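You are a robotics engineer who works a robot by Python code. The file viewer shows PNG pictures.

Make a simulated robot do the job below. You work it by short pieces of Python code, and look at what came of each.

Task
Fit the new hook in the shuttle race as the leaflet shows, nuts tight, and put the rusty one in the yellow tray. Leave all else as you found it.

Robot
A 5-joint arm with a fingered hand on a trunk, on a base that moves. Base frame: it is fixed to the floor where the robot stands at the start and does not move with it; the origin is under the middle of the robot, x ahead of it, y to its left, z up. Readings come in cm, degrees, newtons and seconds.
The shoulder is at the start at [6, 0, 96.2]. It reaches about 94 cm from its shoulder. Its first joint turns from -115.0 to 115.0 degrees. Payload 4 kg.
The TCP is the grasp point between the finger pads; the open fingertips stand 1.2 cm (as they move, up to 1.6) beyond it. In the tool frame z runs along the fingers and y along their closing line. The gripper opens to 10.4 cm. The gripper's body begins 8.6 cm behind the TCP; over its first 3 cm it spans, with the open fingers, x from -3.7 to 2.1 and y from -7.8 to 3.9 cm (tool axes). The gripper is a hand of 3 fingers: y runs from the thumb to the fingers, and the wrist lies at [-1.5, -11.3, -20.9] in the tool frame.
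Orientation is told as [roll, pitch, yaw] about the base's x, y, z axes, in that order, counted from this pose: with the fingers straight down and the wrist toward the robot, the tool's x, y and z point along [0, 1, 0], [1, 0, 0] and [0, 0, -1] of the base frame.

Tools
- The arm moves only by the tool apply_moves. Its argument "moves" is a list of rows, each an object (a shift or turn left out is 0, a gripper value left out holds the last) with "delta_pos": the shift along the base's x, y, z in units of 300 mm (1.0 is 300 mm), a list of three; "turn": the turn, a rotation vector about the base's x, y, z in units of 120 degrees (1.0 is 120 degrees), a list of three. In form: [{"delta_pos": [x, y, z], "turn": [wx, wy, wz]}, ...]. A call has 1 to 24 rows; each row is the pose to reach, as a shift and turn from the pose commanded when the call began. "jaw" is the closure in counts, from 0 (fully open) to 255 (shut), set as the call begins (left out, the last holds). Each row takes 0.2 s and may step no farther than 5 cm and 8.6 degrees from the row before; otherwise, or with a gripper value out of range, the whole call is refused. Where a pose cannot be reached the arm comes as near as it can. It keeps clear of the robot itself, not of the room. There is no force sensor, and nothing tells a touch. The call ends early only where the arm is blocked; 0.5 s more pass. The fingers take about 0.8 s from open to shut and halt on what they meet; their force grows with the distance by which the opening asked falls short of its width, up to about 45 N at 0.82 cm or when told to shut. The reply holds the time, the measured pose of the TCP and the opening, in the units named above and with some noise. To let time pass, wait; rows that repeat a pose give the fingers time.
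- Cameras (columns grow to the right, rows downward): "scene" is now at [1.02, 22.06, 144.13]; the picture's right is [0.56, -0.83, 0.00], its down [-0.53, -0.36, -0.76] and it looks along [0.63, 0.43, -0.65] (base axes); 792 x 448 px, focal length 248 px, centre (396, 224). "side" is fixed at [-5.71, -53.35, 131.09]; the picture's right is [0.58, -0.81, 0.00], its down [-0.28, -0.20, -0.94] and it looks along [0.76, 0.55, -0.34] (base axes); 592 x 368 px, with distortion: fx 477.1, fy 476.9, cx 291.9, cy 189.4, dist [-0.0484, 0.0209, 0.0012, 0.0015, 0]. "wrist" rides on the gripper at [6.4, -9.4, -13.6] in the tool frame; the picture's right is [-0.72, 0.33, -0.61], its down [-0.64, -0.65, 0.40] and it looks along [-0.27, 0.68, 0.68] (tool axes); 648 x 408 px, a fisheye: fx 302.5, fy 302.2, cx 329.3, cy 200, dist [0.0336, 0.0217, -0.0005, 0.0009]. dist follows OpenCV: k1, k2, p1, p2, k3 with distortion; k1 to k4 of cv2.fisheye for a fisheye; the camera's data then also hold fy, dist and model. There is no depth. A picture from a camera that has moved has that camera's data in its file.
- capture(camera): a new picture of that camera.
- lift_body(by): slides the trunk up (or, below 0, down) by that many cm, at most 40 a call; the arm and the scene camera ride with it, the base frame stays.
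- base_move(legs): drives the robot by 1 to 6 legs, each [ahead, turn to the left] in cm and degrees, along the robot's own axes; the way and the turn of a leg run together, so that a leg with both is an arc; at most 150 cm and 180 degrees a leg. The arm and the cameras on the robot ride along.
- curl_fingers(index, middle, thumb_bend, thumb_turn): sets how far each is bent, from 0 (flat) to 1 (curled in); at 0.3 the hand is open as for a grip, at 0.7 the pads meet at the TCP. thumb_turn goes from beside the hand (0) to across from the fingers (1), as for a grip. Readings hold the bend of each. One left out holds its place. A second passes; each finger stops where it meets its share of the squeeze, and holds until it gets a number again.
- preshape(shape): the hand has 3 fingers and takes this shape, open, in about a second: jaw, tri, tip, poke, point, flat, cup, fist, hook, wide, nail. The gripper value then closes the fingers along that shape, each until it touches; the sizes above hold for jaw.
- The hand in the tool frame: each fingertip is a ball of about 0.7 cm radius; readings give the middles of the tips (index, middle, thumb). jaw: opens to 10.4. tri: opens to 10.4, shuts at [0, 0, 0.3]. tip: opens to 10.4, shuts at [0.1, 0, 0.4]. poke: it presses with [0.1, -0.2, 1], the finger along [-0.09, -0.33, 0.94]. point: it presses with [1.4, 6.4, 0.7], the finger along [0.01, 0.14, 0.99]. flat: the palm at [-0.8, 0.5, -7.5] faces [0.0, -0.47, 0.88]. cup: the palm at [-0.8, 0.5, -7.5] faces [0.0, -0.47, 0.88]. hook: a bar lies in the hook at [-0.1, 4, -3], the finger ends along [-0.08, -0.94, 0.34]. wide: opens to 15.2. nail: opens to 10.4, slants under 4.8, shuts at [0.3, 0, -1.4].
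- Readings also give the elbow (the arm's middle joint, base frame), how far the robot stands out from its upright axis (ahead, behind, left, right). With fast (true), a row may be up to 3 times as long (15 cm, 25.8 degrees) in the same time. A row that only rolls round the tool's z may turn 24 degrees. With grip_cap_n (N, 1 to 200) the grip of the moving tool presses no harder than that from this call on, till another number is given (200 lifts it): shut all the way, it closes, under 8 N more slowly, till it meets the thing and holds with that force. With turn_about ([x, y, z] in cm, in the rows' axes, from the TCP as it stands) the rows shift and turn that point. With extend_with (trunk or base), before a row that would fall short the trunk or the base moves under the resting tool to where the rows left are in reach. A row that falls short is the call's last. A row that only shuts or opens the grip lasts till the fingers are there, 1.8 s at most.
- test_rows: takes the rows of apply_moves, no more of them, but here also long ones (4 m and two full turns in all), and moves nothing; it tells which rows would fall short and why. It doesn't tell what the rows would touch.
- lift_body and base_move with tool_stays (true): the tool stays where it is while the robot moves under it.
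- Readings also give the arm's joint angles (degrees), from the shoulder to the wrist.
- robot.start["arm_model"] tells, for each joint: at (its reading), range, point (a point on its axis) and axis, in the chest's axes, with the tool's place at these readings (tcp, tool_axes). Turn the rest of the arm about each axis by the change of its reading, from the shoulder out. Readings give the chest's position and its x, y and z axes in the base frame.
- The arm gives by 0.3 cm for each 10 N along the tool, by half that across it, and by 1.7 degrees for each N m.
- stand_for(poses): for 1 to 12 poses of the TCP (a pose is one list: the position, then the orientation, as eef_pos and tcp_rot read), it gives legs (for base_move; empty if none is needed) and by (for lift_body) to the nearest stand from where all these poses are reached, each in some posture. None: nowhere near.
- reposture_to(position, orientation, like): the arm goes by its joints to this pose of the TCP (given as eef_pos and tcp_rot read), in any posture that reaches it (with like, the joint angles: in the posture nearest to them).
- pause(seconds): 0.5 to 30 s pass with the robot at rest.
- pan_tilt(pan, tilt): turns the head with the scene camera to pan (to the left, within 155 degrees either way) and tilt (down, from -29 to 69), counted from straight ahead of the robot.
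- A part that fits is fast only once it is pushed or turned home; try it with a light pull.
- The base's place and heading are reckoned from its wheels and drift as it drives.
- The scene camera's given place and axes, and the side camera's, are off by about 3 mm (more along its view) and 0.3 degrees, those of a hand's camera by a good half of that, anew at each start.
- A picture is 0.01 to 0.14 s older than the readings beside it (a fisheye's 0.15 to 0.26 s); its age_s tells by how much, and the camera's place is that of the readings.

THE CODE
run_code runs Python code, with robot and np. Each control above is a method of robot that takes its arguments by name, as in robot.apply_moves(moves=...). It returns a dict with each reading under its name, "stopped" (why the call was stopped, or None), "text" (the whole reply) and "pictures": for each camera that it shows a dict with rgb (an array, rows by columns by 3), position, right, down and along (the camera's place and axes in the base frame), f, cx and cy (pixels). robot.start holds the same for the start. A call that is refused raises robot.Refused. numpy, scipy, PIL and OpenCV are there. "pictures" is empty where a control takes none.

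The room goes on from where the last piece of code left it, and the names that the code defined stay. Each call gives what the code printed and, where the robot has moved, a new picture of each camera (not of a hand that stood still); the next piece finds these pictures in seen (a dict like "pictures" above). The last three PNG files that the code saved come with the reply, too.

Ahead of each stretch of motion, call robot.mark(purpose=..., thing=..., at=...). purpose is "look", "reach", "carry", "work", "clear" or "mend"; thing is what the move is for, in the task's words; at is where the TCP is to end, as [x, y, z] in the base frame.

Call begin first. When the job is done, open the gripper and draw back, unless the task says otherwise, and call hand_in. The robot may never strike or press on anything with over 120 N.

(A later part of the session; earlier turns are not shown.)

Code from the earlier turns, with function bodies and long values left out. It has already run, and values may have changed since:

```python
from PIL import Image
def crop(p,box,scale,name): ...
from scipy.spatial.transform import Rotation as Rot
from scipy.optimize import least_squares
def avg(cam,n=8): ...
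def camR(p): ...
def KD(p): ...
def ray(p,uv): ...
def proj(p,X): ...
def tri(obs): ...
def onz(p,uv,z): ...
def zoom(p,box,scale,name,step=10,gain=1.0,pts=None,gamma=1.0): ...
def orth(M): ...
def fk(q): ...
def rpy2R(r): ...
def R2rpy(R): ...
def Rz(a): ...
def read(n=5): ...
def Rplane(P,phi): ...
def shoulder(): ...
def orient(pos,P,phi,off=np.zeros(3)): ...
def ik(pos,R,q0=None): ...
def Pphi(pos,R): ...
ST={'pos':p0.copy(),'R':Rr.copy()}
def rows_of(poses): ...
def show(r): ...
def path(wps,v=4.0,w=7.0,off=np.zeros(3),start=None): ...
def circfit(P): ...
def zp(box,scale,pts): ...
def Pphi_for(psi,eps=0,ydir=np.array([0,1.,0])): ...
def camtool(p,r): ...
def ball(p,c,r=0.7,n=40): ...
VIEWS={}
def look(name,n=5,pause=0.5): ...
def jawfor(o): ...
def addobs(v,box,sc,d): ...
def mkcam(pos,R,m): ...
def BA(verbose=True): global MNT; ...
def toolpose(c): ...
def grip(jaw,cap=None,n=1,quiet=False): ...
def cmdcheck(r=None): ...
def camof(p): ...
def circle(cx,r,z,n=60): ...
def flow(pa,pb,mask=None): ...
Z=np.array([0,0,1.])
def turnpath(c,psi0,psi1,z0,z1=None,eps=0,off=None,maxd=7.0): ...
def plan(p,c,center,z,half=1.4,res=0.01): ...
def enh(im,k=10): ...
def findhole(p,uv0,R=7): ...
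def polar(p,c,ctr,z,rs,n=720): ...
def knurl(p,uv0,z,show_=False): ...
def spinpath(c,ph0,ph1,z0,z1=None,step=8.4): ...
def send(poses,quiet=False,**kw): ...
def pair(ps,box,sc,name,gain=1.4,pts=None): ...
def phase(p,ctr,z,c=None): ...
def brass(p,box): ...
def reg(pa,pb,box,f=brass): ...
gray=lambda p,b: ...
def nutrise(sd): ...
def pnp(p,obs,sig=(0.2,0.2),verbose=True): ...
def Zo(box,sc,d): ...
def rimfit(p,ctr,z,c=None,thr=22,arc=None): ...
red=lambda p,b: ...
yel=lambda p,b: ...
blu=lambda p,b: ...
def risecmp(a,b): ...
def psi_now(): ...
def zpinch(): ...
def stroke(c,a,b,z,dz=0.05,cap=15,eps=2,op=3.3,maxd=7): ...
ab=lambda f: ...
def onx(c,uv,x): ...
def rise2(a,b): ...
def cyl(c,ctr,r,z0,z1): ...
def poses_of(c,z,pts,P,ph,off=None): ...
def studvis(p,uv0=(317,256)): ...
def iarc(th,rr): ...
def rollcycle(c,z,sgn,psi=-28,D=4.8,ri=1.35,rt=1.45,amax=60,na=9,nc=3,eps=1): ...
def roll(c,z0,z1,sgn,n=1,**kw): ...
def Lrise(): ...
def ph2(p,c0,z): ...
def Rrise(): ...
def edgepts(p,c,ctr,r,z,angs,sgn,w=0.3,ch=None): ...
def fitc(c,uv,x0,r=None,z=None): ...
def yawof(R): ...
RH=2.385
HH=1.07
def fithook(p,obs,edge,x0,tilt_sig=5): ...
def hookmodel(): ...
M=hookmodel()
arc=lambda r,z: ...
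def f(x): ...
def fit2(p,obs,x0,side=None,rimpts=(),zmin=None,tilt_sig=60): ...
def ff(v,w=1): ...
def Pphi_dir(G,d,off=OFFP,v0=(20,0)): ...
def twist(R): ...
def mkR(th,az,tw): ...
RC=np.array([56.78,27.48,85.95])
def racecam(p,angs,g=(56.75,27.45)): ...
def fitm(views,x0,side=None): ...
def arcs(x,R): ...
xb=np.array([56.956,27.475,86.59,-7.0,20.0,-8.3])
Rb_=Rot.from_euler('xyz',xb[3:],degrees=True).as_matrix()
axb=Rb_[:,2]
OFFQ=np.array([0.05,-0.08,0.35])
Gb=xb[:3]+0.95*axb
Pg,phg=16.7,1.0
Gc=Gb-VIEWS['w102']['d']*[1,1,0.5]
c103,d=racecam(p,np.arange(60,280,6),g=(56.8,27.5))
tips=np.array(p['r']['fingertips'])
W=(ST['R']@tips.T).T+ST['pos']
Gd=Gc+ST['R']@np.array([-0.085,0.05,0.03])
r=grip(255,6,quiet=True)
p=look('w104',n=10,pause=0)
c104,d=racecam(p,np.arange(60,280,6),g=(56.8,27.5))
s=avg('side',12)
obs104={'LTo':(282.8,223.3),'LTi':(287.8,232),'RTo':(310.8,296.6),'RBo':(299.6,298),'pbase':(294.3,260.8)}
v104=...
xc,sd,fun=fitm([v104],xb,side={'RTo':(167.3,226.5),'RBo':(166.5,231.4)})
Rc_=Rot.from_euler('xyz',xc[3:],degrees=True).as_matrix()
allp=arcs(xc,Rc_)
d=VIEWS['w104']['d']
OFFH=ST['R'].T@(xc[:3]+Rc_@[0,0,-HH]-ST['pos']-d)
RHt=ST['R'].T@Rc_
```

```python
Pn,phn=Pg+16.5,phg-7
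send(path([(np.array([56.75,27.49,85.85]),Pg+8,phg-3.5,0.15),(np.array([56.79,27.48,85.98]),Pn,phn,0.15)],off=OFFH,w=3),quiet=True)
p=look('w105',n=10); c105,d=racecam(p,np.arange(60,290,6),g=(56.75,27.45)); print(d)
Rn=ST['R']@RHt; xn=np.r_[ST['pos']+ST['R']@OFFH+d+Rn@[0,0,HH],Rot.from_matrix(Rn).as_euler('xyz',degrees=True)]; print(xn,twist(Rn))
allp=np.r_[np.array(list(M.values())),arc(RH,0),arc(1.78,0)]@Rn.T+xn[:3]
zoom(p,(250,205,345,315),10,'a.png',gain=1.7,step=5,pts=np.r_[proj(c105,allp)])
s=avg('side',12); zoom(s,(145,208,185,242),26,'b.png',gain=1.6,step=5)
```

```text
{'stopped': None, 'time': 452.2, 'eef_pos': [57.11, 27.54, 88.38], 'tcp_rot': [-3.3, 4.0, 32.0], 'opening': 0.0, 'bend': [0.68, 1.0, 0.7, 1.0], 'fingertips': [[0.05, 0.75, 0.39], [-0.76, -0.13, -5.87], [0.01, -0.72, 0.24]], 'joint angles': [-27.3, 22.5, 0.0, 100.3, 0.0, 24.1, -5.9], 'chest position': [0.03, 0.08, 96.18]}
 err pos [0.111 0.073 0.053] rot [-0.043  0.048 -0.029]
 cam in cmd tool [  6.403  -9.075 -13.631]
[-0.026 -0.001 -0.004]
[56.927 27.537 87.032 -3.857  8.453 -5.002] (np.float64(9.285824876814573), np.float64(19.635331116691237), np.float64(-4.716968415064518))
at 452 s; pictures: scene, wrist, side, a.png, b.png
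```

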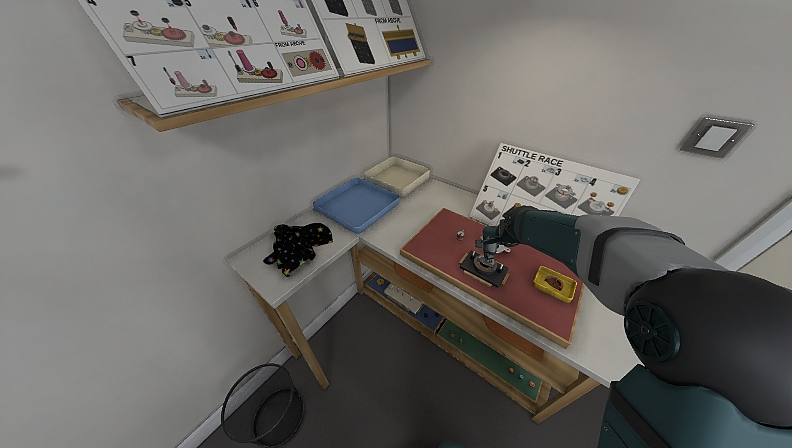

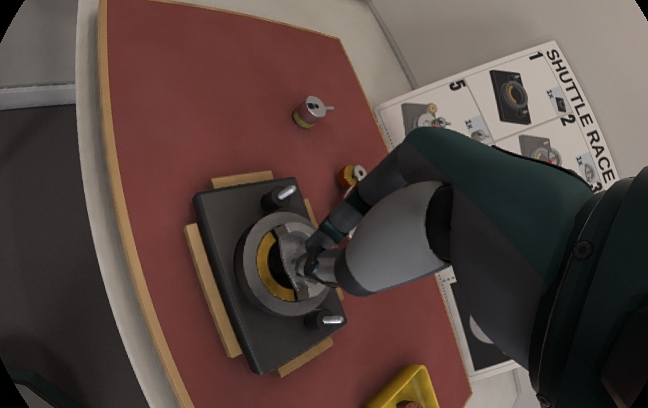

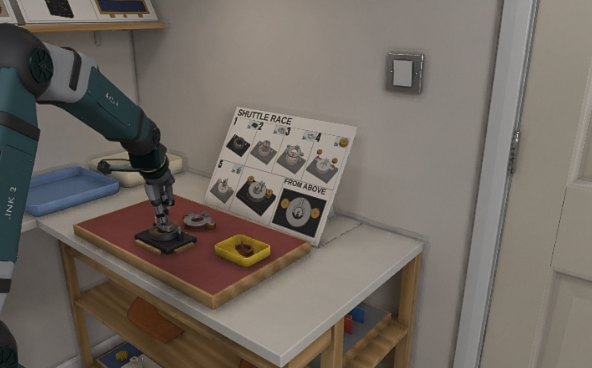

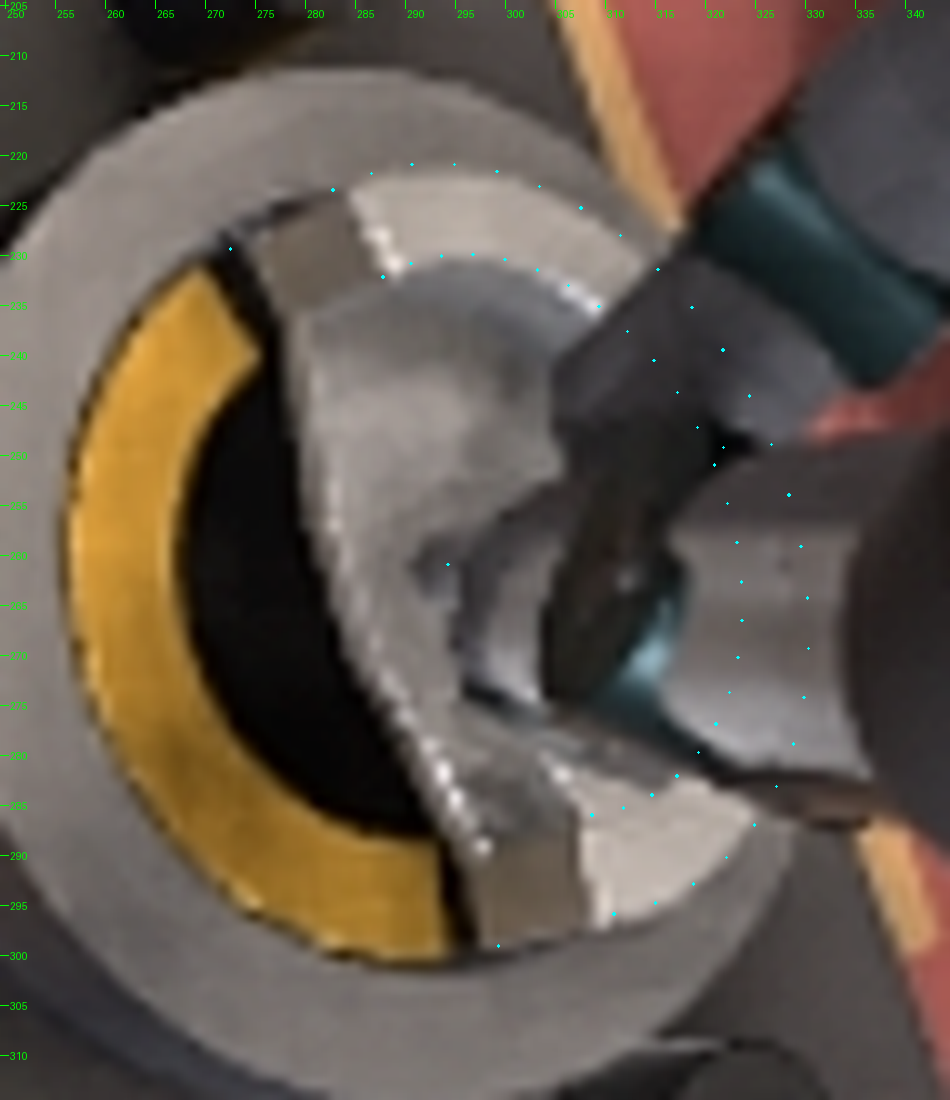

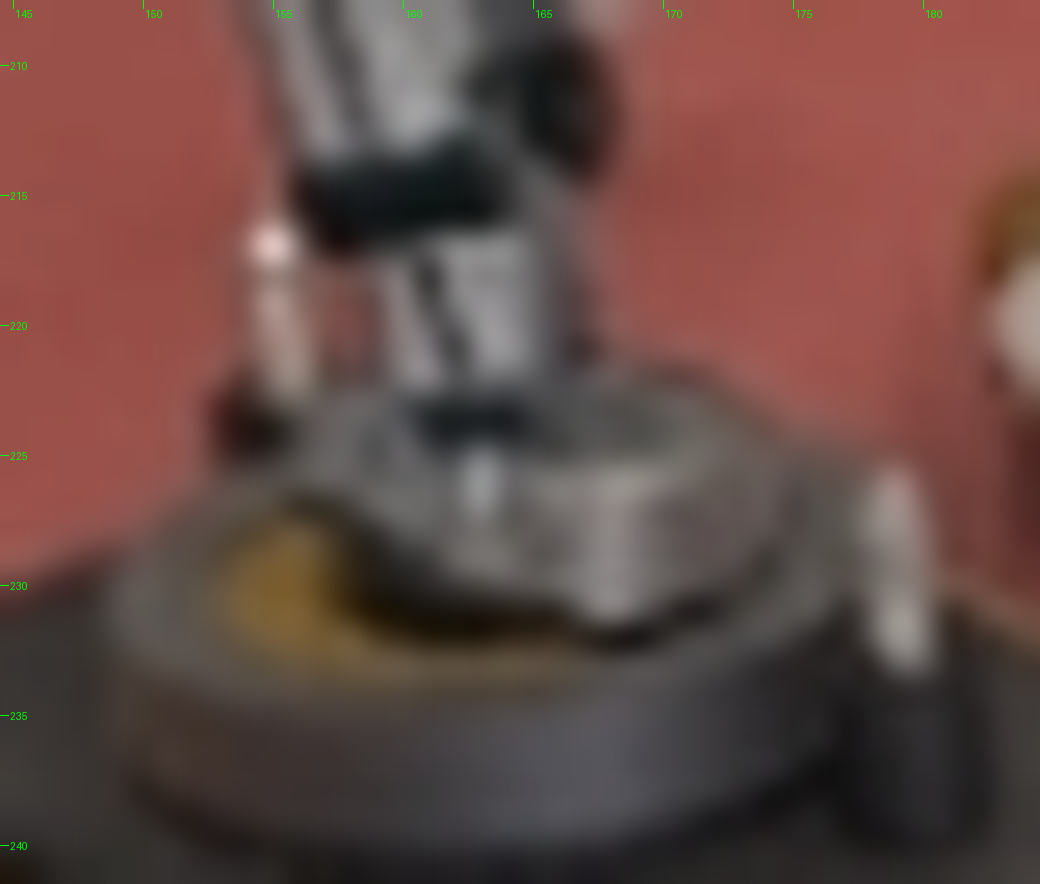

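```python
obs105={'LTo':(284.5,223.0),'LTi':(289,232.3),'LBo':(274.2,228.3),'RTo':(309,297),'RBo':(297.3,299.3),'pbase':(294.3,261.3)}
v105=(c105,obs105,[(290,221.9,RH),(296,221.7,RH),(303,223.5,RH),(309,227,RH),(313.5,230.5,RH),(294,230.7,1.78),(300,231.3,1.78),(306,234,1.78),(316,295,RH),(321,291,RH),(325,286.5,RH)])
xe,sd,fun=fitm([v105],xn,side={'RTo':(168,225.7),'RBo':(168,231.3)}); print(xe,sd,fun)
Re_=Rot.from_euler('xyz',xe[3:],degrees=True).as_matrix(); print(twist(Re_)); allp=arcs(xe,Re_)
print('bottom ctr',xe[:3]+Re_@[0,0,-HH])
for u in [(269.8,230.8),(275.6,239.8),(294.8,300),(293.3,288.8)]: 
    q=onz(c105,u,85.85); d_=q[:2]-RC[:2]; print(q,np.degrees(np.arctan2(d_[1],d_[0])),np.linalg.norm(d_))
```

```text
[56.956 27.497 86.97  -3.231  9.433 -7.826] [0.053 0.016 0.071 1.26  1.261 1.09 ] [ 0.251  0.662  0.324 -0.217 -0.366  1.322  0.314 -0.742  0.047  0.607 -0.343  0.11  -0.339 -0.225 -0.05  -0.246  0.006 -0.078 -0.454 -0.795  0.232
 -0.38   0.002 -0.982  3.451 -1.231  1.064]
(np.float64(9.966342156448539), np.float64(11.182402146124131), np.float64(-7.558909063113657))
[[-103.    -110.138    2.395   86.134    2.304   87.188]
 [ -77.25   -84.891    2.403   85.96     2.39    87.013]
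 [ -51.5    -59.677    2.394   85.777    2.461   86.831]
 [ -25.75   -34.196    2.373   85.622    2.506   86.676]
 [   0.      -8.298    2.35    85.526    2.525   86.579]
 [  25.75    17.902    2.338   85.507    2.522   86.561]
 [  51.5     44.103    2.343   85.569    2.5     86.623]
 [  77.25    70.047    2.356   85.701    2.457   86.755]
 [ 103.      95.703    2.366   85.875    2.391   86.929]]
bottom ctr [56.775 27.461 85.917]
[56.217 29.817 85.85 ] 103.5492487252049 2.4037809148659988
[56.367 29.161 85.85 ] 103.79299905115944 1.7310980285079496
[55.951 25.226 85.85 ] -110.20069684851532 2.4019426761220446
[56.177 25.898 85.85 ] -110.84986714109304 1.6929090043143789
at 452 s; pictures: none, as the robot has not moved
```

```python
d=VIEWS['w105']['d']
OFFH=ST['R'].T@(xe[:3]+Re_@[0,0,-HH]-ST['pos']-d); RHt=ST['R'].T@Re_
Pn2,phn2=Pn+4.5,phn-4.3
print(twist(orient(np.array([56.8,27.48,85.8]),Pn2,phn2,OFFH)[0]@RHt))
BK=np.array([56.795,27.475,0])
send(path([(BK+Z*85.9,Pn2,phn2,0.15)],off=OFFH,w=2.2)+[],quiet=True)
r=send(path([(BK+Z*85.5,Pn2,phn2,0.1)],off=OFFH),quiet=True)
p=look('w106',n=10); c106,d=racecam(p,np.arange(60,290,6),g=(56.75,27.45)); print(d)
Rn=ST['R']@RHt; xn=np.r_[ST['pos']+ST['R']@OFFH+d+Rn@[0,0,HH],Rot.from_matrix(Rn).as_euler('xyz',degrees=True)]; print(xn,twist(Rn))
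allp=np.r_[np.array(list(M.values())),arc(RH,0),arc(1.78,0)]@Rn.T+xn[:3]
zoom(p,(250,205,345,315),10,'a.png',gain=1.7,step=5,pts=np.r_[proj(c106,allp)])
s=avg('side',12); zoom(s,(145,208,185,242),26,'b.png',gain=1.6,step=5)
```

```text
(np.float64(5.158897015887403), np.float64(29.646559677642646), np.float64(-3.7661448621629456))
{'stopped': None, 'time': 455.1, 'eef_pos': [56.9, 27.66, 88.05], 'tcp_rot': [-6.4, -0.3, 36.0], 'opening': 0.0, 'bend': [0.68, 1.0, 0.7, 1.0], 'fingertips': [[0.05, 0.75, 0.39], [-0.76, -0.13, -5.87], [0.01, -0.72, 0.24]], 'joint angles': [-27.7, 20.8, 0.0, 104.8, 0.0, 16.6, -10.4], 'chest position': [0.01, 0.06, 96.18]}
 err pos [0.123 0.167 0.136] rot [-0.07  -0.112  0.162]
 cam in cmd tool [  6.397  -9.133 -13.798]
[0.049 0.003 0.119]
[56.928 27.525 86.684 -2.846  4.304 -3.875] (np.float64(5.158897015887403), np.float64(29.644471220556547), np.float64(-3.7682333192490556))
at 455 s; pictures: scene, wrist, side, a.png, b.png
```

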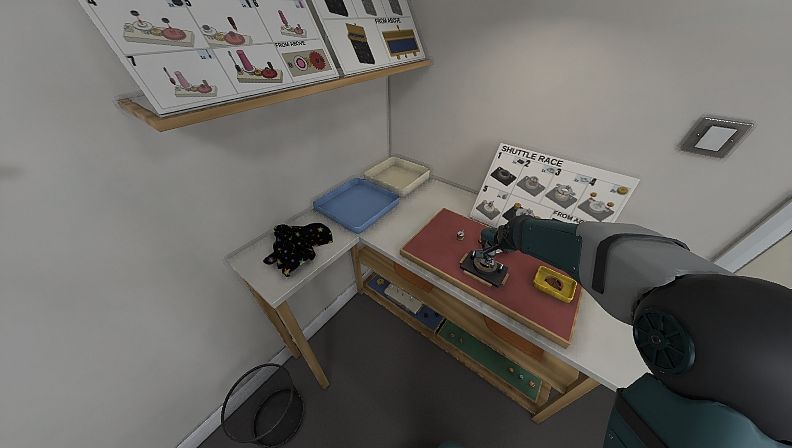

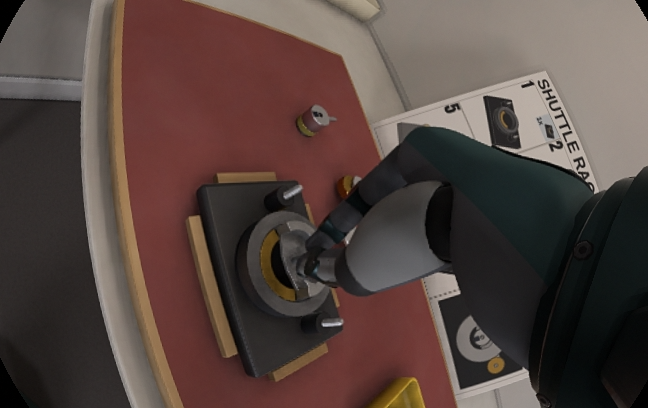

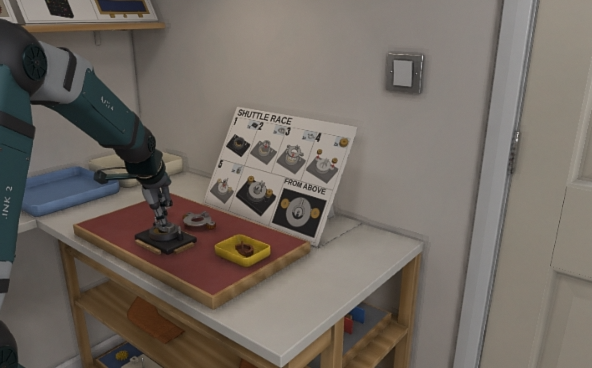

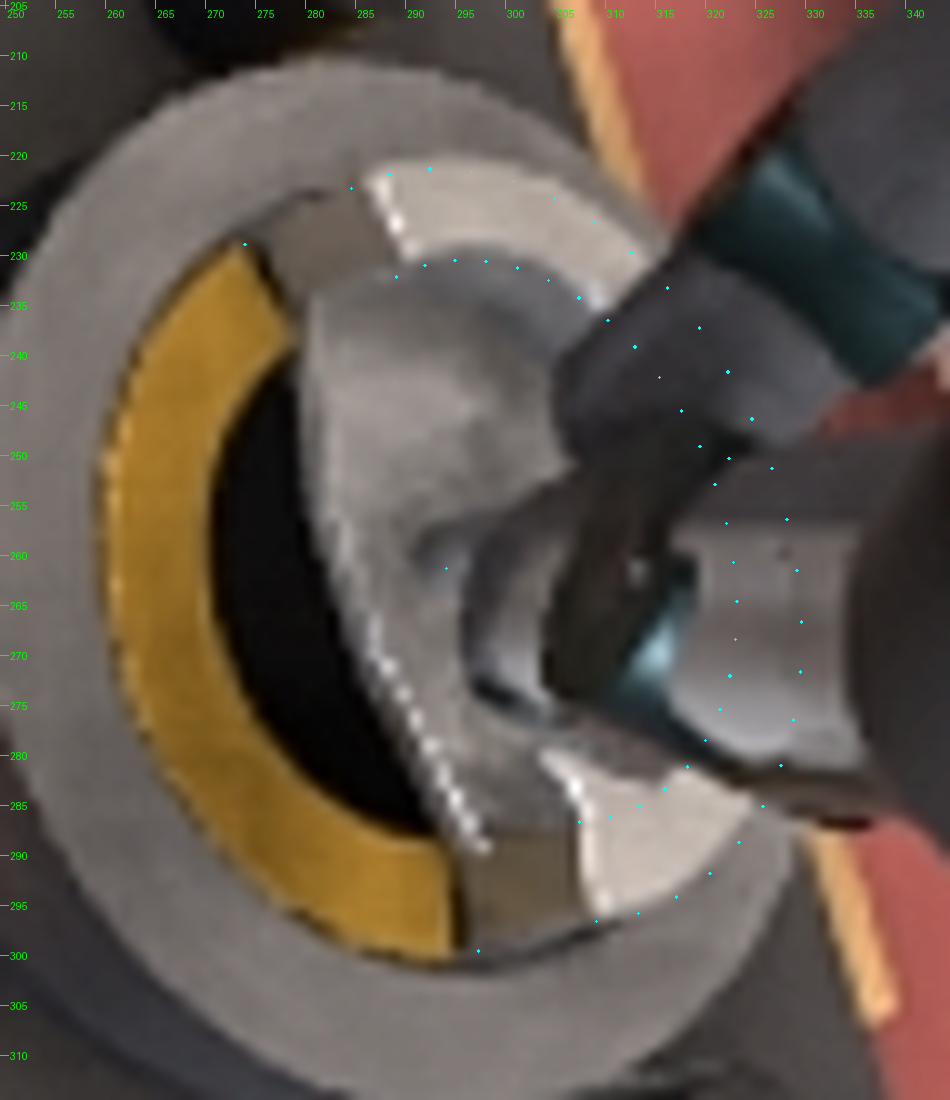

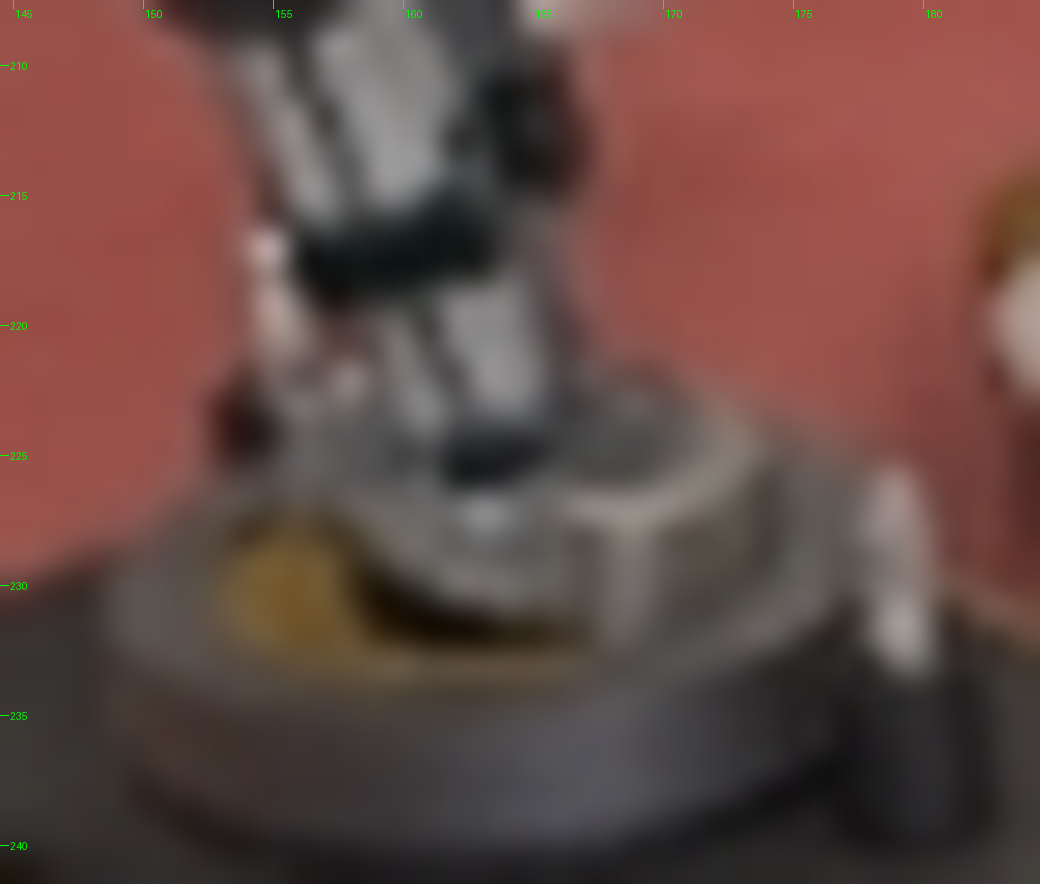

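```python
obs106={'LTo':(286,221.5),'LTi':(290.3,230.7),'RTo':(309.3,296),'RBo':(297,299.3),'pbase':(294.8,260)}
v106=(c106,obs106,[(291,220.4,RH),(296,220.3,RH),(303,222,RH),(309,225.7,RH),(314.5,230.5,RH),(295,229.3,1.78),(301,230.3,1.78),(307,233.5,1.78),(316,294,RH),(321,289.7,RH),(324.5,285,RH)])
xf,sd,fun=fitm([v106],xn,side={'RTo':(168.4,226.9)}); print(xf,sd,fun)
Rf_=Rot.from_euler('xyz',xf[3:],degrees=True).as_matrix(); print(twist(Rf_)); allp=arcs(xf,Rf_)
print('bottom ctr',xf[:3]+Rf_@[0,0,-HH])
pair([VIEWS['w105'],p],(262,212,332,307),9.5,'a.png',2.0)
```

```text
[56.911 27.572 86.787 -1.46   7.21  -3.881] [0.071 0.015 0.079 1.312 1.396 1.397] [ 0.032  0.5    0.127  0.16   0.431 -0.221 -0.202 -1.094 -1.31   0.476 -0.248 -0.238  0.171  0.028  0.337  0.043 -0.54  -0.915 -0.148 -0.777 -0.692
 -1.057  2.859]
(np.float64(7.355777156034614), np.float64(7.597681593375504), np.float64(-3.7888768713765932))
[[-103.    -107.258    2.312   85.852    2.258   86.913]
 [ -77.25   -80.891    2.311   85.718    2.319   86.78 ]
 [ -51.5    -54.549    2.317   85.587    2.384   86.648]
 [ -25.75   -28.252    2.332   85.482    2.444   86.544]
 [   0.      -2.094    2.357   85.426    2.492   86.488]
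 [  25.75    23.766    2.391   85.43     2.523   86.491]
 [  51.5     49.206    2.426   85.492    2.53    86.553]
 [  77.25    74.241    2.451   85.601    2.509   86.662]
 [ 103.      99.041    2.459   85.734    2.459   86.796]]
bottom ctr [56.775 27.554 85.726]
at 455 s; pictures: _t.png, a.png
```

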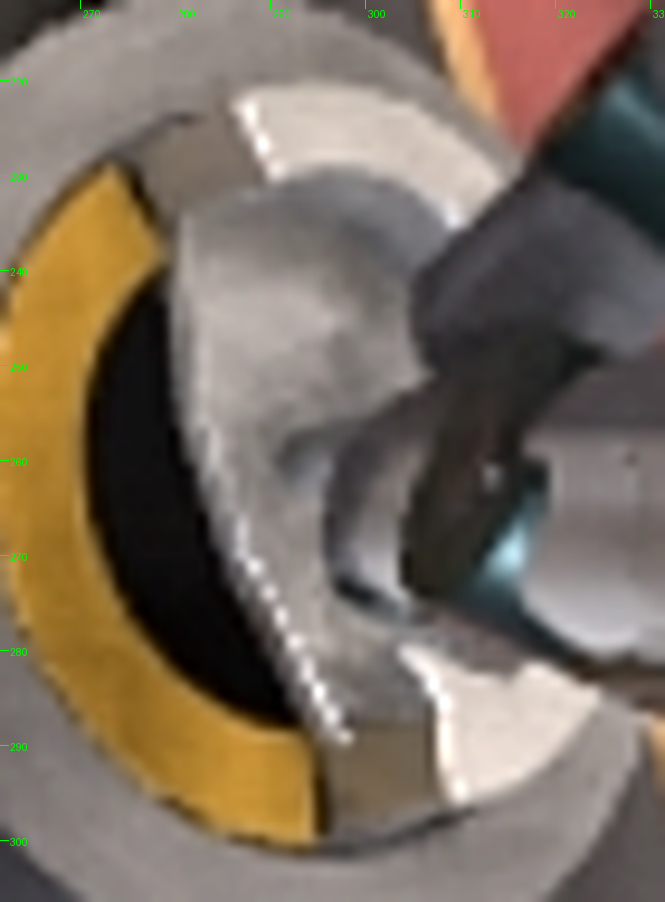

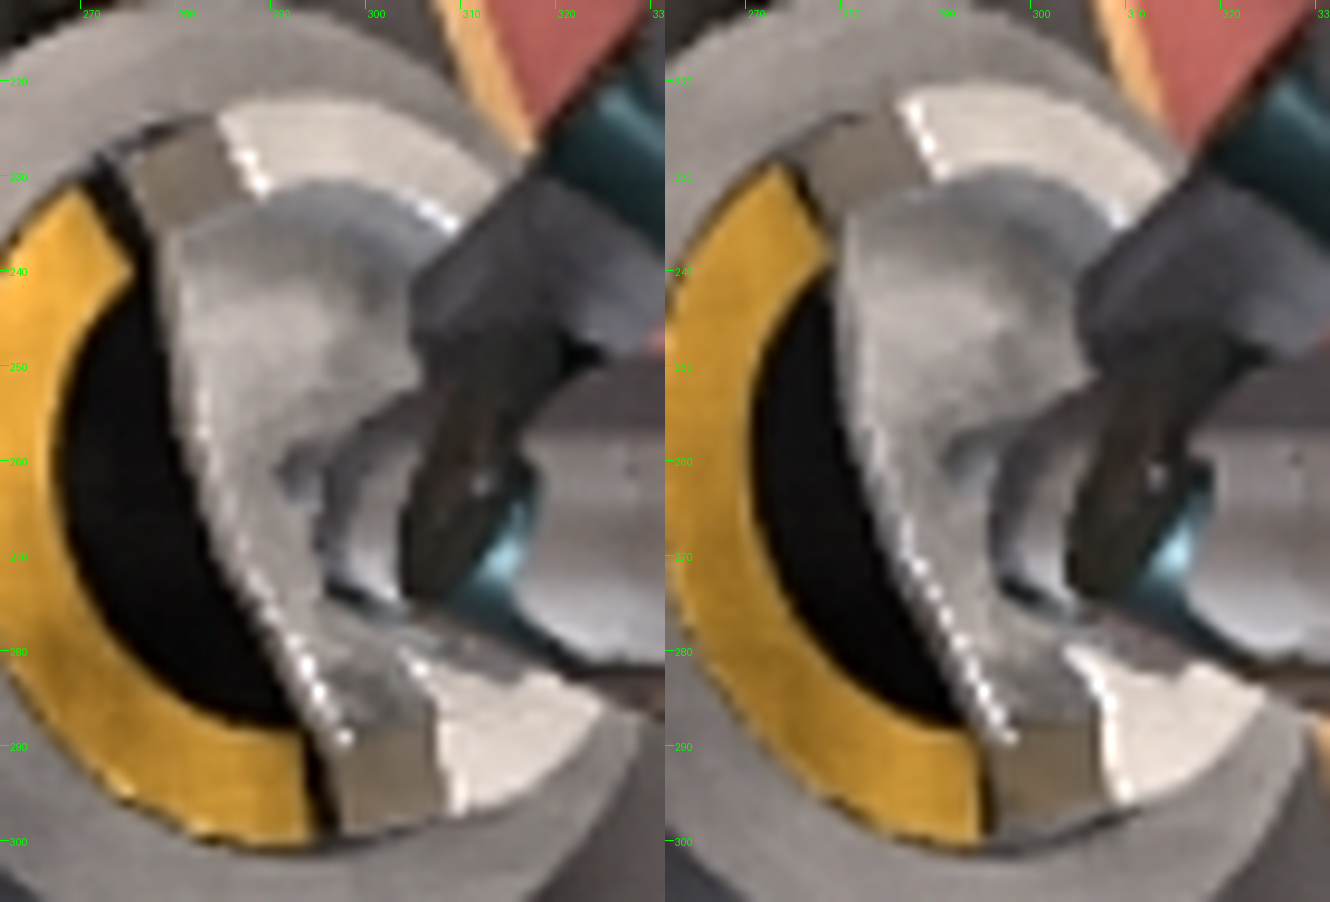

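```python
BK2=BK+[-0.02,-0.12,0]
r=send(path([(BK+[-0.01,-0.05,85.66],Pn2,phn2,0.2),(BK2+Z*85.64,Pn2,phn2,0.1),(BK2+Z*85.64,Pn2,phn2,0.1),(BK2+Z*85.25,Pn2,phn2,0.1)],off=OFFH),quiet=True)
p=look('w107',n=10); c107,d=racecam(p,np.arange(60,290,6),g=(56.75,27.45)); print(d)
pair([VIEWS['w106'],p],(262,212,332,307),9.5,'a.png',2.0)
s1=s; s=avg('side',12); pair([s1,s],(145,208,185,242),18,'b.png',1.6)
```

```text
{'stopped': None, 'time': 457.4, 'eef_pos': [56.95, 27.53, 87.72], 'tcp_rot': [-6.3, -0.4, 35.8], 'opening': 0.0, 'bend': [0.67, 1.0, 0.7, 1.0], 'fingertips': [[0.08, 0.92, 0.34], [-0.76, -0.13, -5.87], [-0.12, -0.6, 0.28]], 'joint angles': [-27.5, 20.9, 0.0, 105.1, 0.0, 16.2, -10.5], 'chest position': [0.01, 0.06, 96.18]}
 err pos [0.193 0.157 0.056] rot [ 0.069 -0.135  0.058]
 cam in cmd tool [  6.343  -9.146 -13.691]
[ 0.105 -0.027  0.157]
at 457 s; pictures: scene, wrist, side, a.png, _t.png, b.png
```

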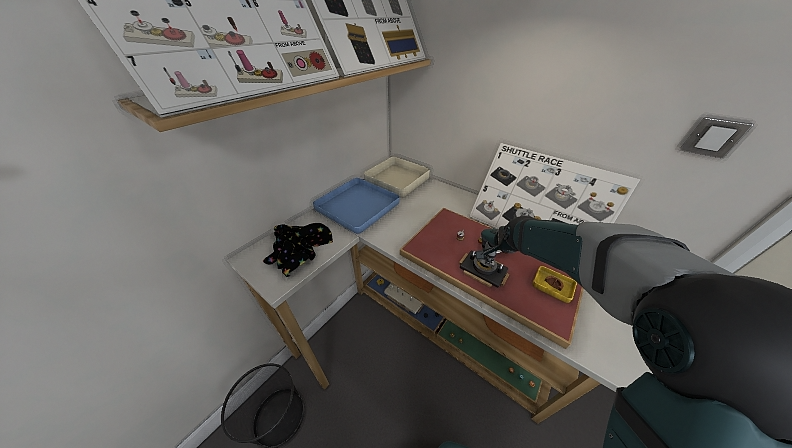

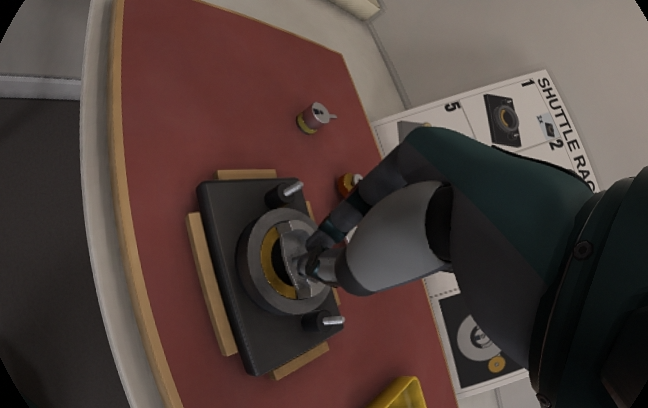

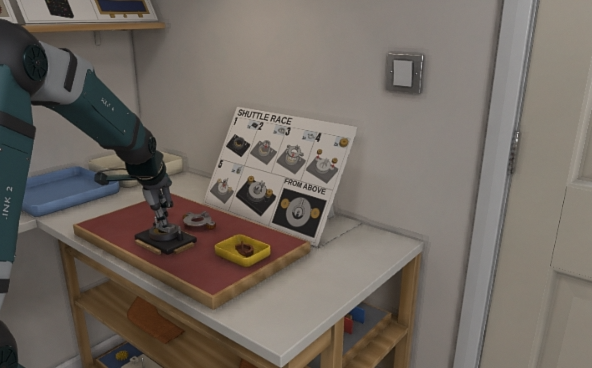

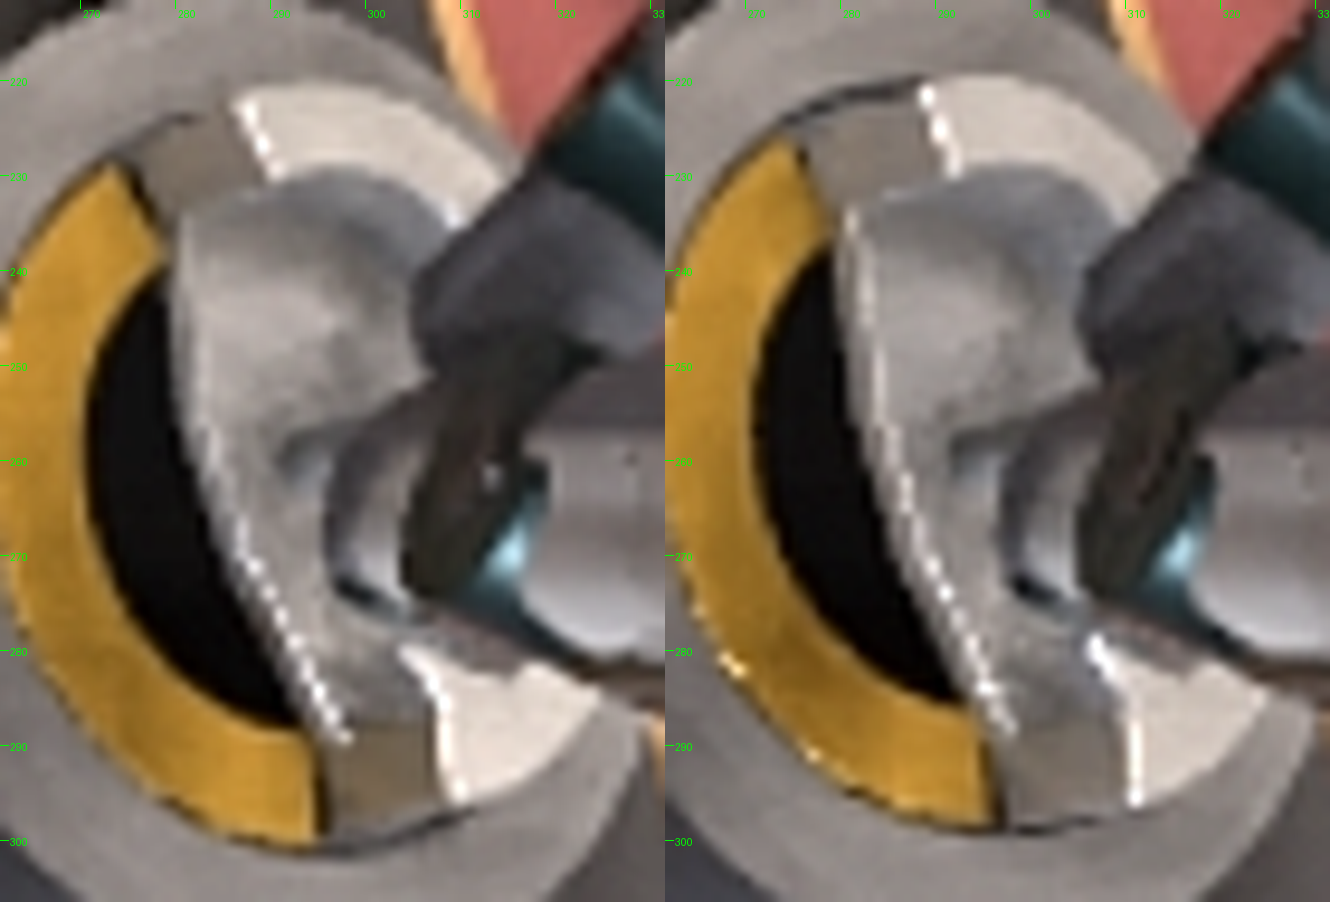

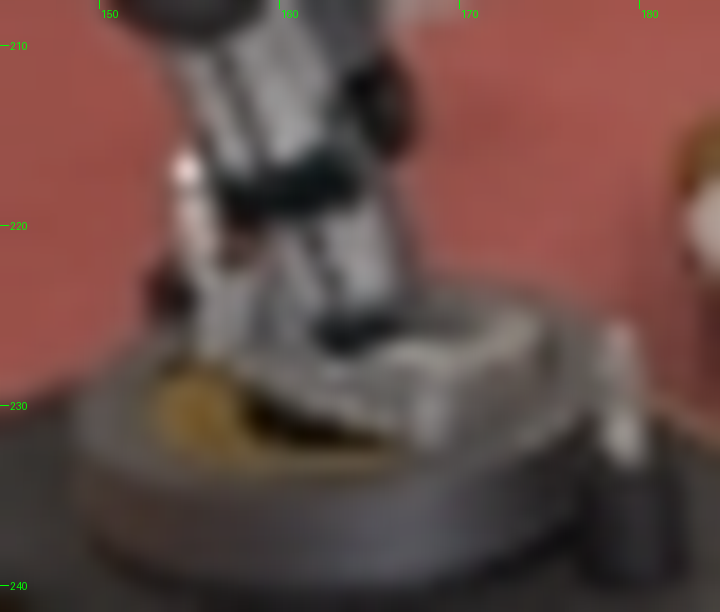

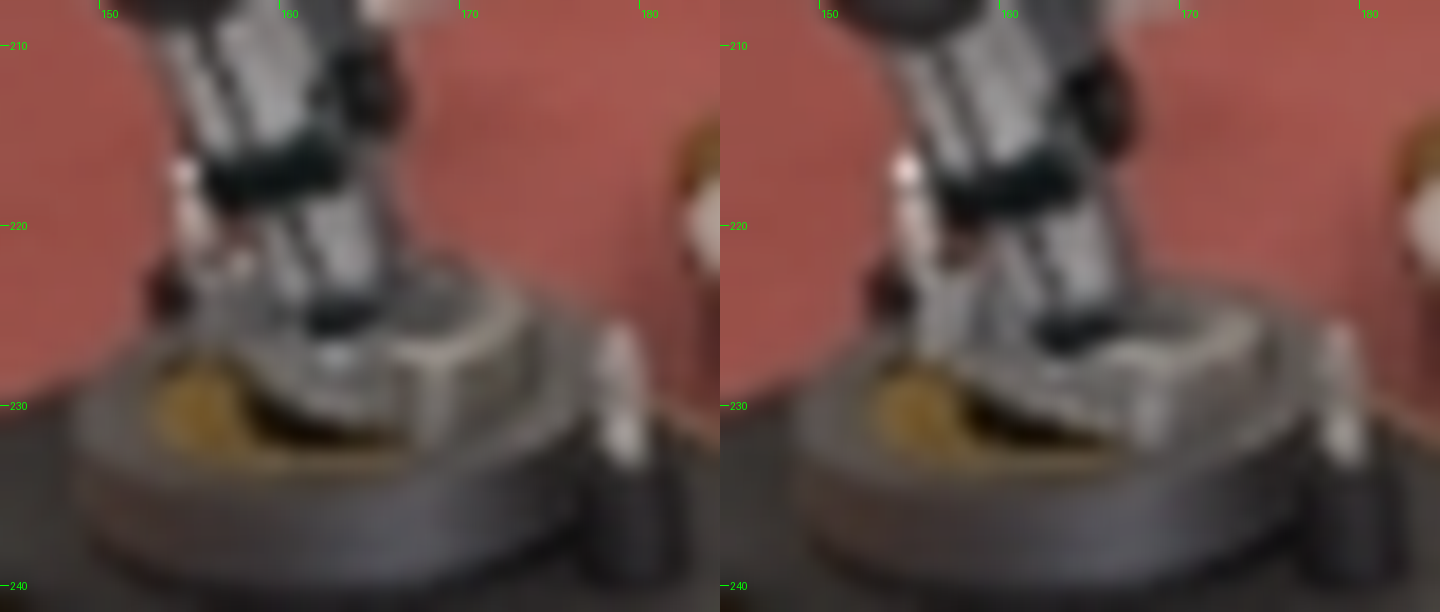

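```python
obs107={'LTo':(288.3,220.3),'LTi':(292,230),'LBo':(275.6,225.5),'RTo':(311.2,296.3),'RBo':(297.8,298.6),'pbase':(294.8,259.6)}
v107=(c107,obs107,[(293,219.3,RH),(298,219.6,RH),(304,221.8,RH),(309.5,225.7,RH),(314,230,RH),(296,228.7,1.78),(302,229.6,1.78),(308,233.7,1.78),(317,293.5,RH),(321.5,289.5,RH),(324.5,285,RH)])
xg,sd,fun=fitm([v107],xf,side={'RTo':(168.5,228.0)}); print(xg,sd,fun)
Rg_=Rot.from_euler('xyz',xg[3:],degrees=True).as_matrix(); print(twist(Rg_)); allp=arcs(xg,Rg_)
print('bottom ctr',xg[:3]+Rg_@[0,0,-HH])
q=VIEWS['w78']; c78,d78=racecam(q,np.arange(0,360,8)); print(d78)
A=plan(q,c78,RC[:2],85.8,half=2.7,res=0.006)
q=VIEWS['w81']; Bm=plan(q,camof(q),[54.93,14.11],83.2,half=2.7,res=0.006)
Image.fromarray(np.clip(np.hstack([A*1.5,Bm]),0,255).astype(np.uint8)).save('a.png')
# driver's corners from several views
def tri2(obs):
    A_=np.zeros((3,3)); b=np.zeros(3)
    for c_,u in obs:
        d_=ray(c_,u); d_=d_[1] if isinstance(d_,tuple) else d_; d_=d_/np.linalg.norm(d_); Pm=np.eye(3)-np.outer(d_,d_); A_+=Pm; b+=Pm@c_['position']
    return np.linalg.solve(A_,b)
cc=lambda k:VIEWS[k]['cam']
for nm,ob in {'Li':[(c78,(164,303.3)),(cc('w105'),(275.6,239.8)),(cc('w96'),(277.3,250.3)),(cc('w102'),(256.7,245.8)),(cc('w99'),(281.6,210))],
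              'Lo':[(c78,(155,294)),(cc('w105'),(269.8,230.8)),(cc('w96'),(266,246)),(cc('w102'),(250.5,238)),(cc('w99'),(275.8,202.3))],
              'Ro':[(c78,(197.3,365)),(cc('w105'),(294.8,300)),(cc('w102'),(277.6,300))],
              'Ri':[(c78,(194,353.3)),(cc('w105'),(293.3,288.8)),(cc('w106'),(294.2,288.5))]}.items():
    X_=tri2(ob); d_=X_[:2]-RC[:2]; print(nm,X_,np.degrees(np.arctan2(d_[1],d_[0])),np.linalg.norm(d_))
```

```text
[56.906 27.425 86.757  0.045 12.407 -3.293] [0.061 0.016 0.067 1.156 1.092 1.243] [-0.14   0.57   0.773 -0.343 -0.539  0.724  0.097 -1.073 -0.877  0.191 -0.396  0.263 -0.221 -0.317 -0.19  -0.096  0.475 -0.178 -0.508 -1.266 -0.568
 -0.683 -0.353  0.056  0.905]
(np.float64(12.407269837474646), np.float64(-3.5016234385210088), np.float64(-3.297752794220297))
[[-103.    -108.081    2.452   85.825    2.404   86.87 ]
 [ -77.25   -83.436    2.408   85.597    2.459   86.642]
 [ -51.5    -58.118    2.341   85.391    2.481   86.436]
 [ -25.75   -31.766    2.271   85.249    2.476   86.294]
 [   0.      -4.491    2.228   85.199    2.458   86.244]
 [  25.75    23.069    2.229   85.251    2.436   86.296]
 [  51.5     50.161    2.265   85.394    2.409   86.439]
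 [  77.25    76.436    2.317   85.6      2.368   86.645]
 [ 103.     102.054    2.361   85.829    2.31    86.874]]
bottom ctr [56.676 27.439 85.712]
[-0.008  0.005  0.02 ]
Li [56.369 29.147 85.822] 103.84318727213392 1.7164157561389548
Lo [56.181 29.826 85.891] 104.32728046557796 2.421478766081597
Ro [55.959 25.216 85.828] -109.93697477432693 2.408594304542176
Ri [56.213 25.883 85.799] -109.52978389307358 1.6947094310667217
at 457 s; pictures: a.png
```

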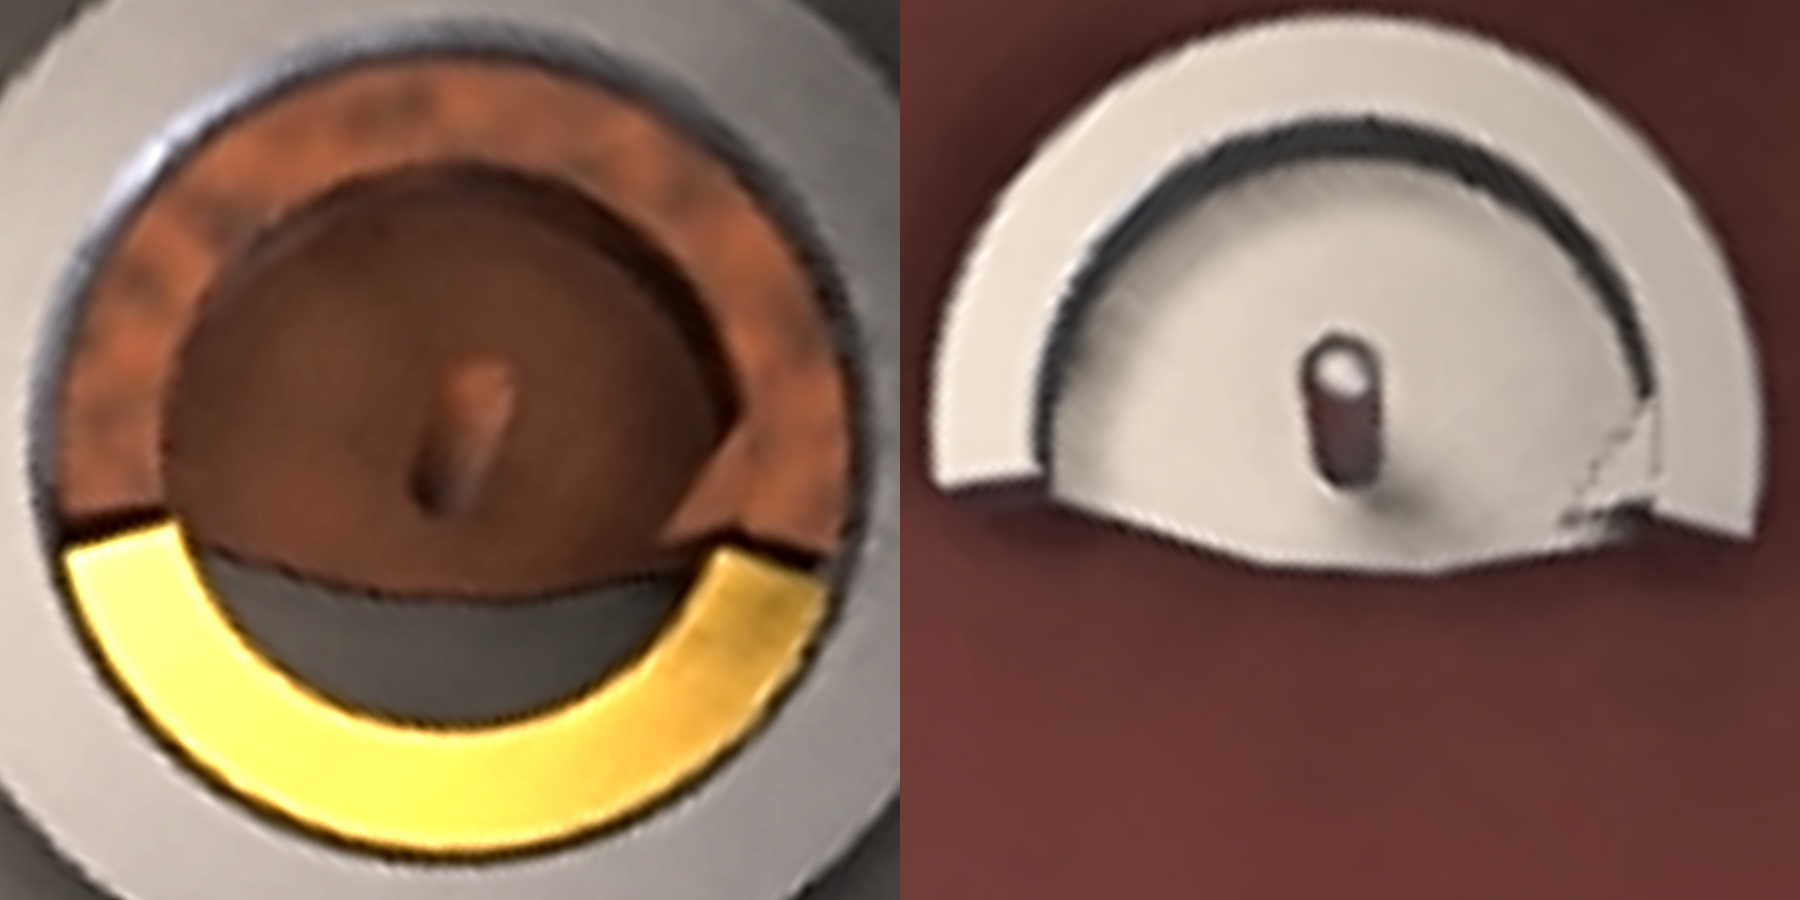

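```python
d=VIEWS['w107']['d']
OFFH=ST['R'].T@(xg[:3]+Rg_@[0,0,-HH]-ST['pos']-d); RHt=ST['R'].T@Rg_
print('pin in tool',RHt[:,2],[ST['R'].T@(xg[:3]+Rg_@[0,0,h]-ST['pos']-d) for h in (0.8,1.7)], 'cmd bottom',ST['pos']+ST['R']@OFFH)
for dP in (5,7,9):
    for dp in (0,-1.5): print(dP,dp,np.round(twist(orient(np.array([56.9,27.5,86]),Pn2+dP,phn2+dp,OFFH)[0]@RHt),1),np.round(Rot.from_matrix(orient(np.array([56.9,27.5,86]),Pn2+dP,phn2+dp,OFFH)[0]@RHt).as_euler('xyz',degrees=True),1))
```

```text
pin in tool [-0.242  0.171 -0.955] [array([-0.038,  0.213,  0.291]), array([-0.256,  0.367, -0.569])] cmd bottom [56.571 27.466 85.554]
5 0 [  8.5 -21.   -3.1] [ 2.6  8.1 -3. ]
5 -1.5 [  7.8 -14.8  -2. ] [ 1.7  7.6 -1.8]
7 0 [  7.3 -32.7  -3. ] [ 3.6  6.4 -2.8]
7 -1.5 [  6.5 -26.8  -1.9] [ 2.7  5.9 -1.7]
9 0 [  6.6 -47.9  -2.9] [ 4.7  4.6 -2.7]
9 -1.5 [  5.5 -43.8  -1.8] [ 3.7  4.1 -1.6]
at 457 s; pictures: none, as the robot has not moved
```

```python
Pn3,phn3=Pn2+6.5,phn2-0.5
B3=np.array([56.82,27.46,0])
r=send(path([(np.array([56.6,27.47,85.8]),Pn2+1,phn2,0.13),(np.array([56.72,27.47,85.92]),Pn2+4,phn2-0.3,0.1),(B3+Z*85.92,Pn3,phn3,0.1)],off=OFFH,w=2),quiet=True)
p=look('w108',n=10); c108,d=racecam(p,np.arange(60,290,6),g=(56.75,27.45)); print(d)
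Rn=ST['R']@RHt; xn=np.r_[ST['pos']+ST['R']@OFFH+d+Rn@[0,0,HH],Rot.from_matrix(Rn).as_euler('xyz',degrees=True)]; print(xn,twist(Rn))
allp=np.r_[np.array(list(M.values())),arc(RH,0),arc(1.78,0)]@Rn.T+xn[:3]
zoom(p,(250,205,345,315),10,'a.png',gain=1.8,step=5,pts=np.r_[proj(c108,allp)])
s1=s; s=avg('side',12); zoom(s,(145,208,185,242),26,'b.png',gain=1.6,step=5)
```

```text
{'stopped': None, 'time': 459.3, 'eef_pos': [56.91, 27.51, 87.98], 'tcp_rot': [-7.5, -6.5, 36.2], 'opening': 0.0, 'bend': [0.67, 1.0, 0.7, 1.0], 'fingertips': [[0.08, 0.92, 0.34], [-0.76, -0.13, -5.87], [0.05, -0.56, 0.36]], 'joint angles': [-27.5, 18.6, 0.0, 110.9, 0.0, 6.4, -10.8], 'chest position': [0.03, 0.08, 96.18]}
 err pos [ 0.121  0.243 -0.052] rot [-0.032  0.14   0.085]
 cam in cmd tool [  6.413  -9.272 -13.413]
[-0.053  0.009 -0.062]
[56.888 27.406 86.919  3.09   6.633 -2.485] (np.float64(7.314340077991531), np.float64(-27.53657453911851), np.float64(-2.6640919783320745))
at 459 s; pictures: scene, wrist, side, a.png, b.png
```

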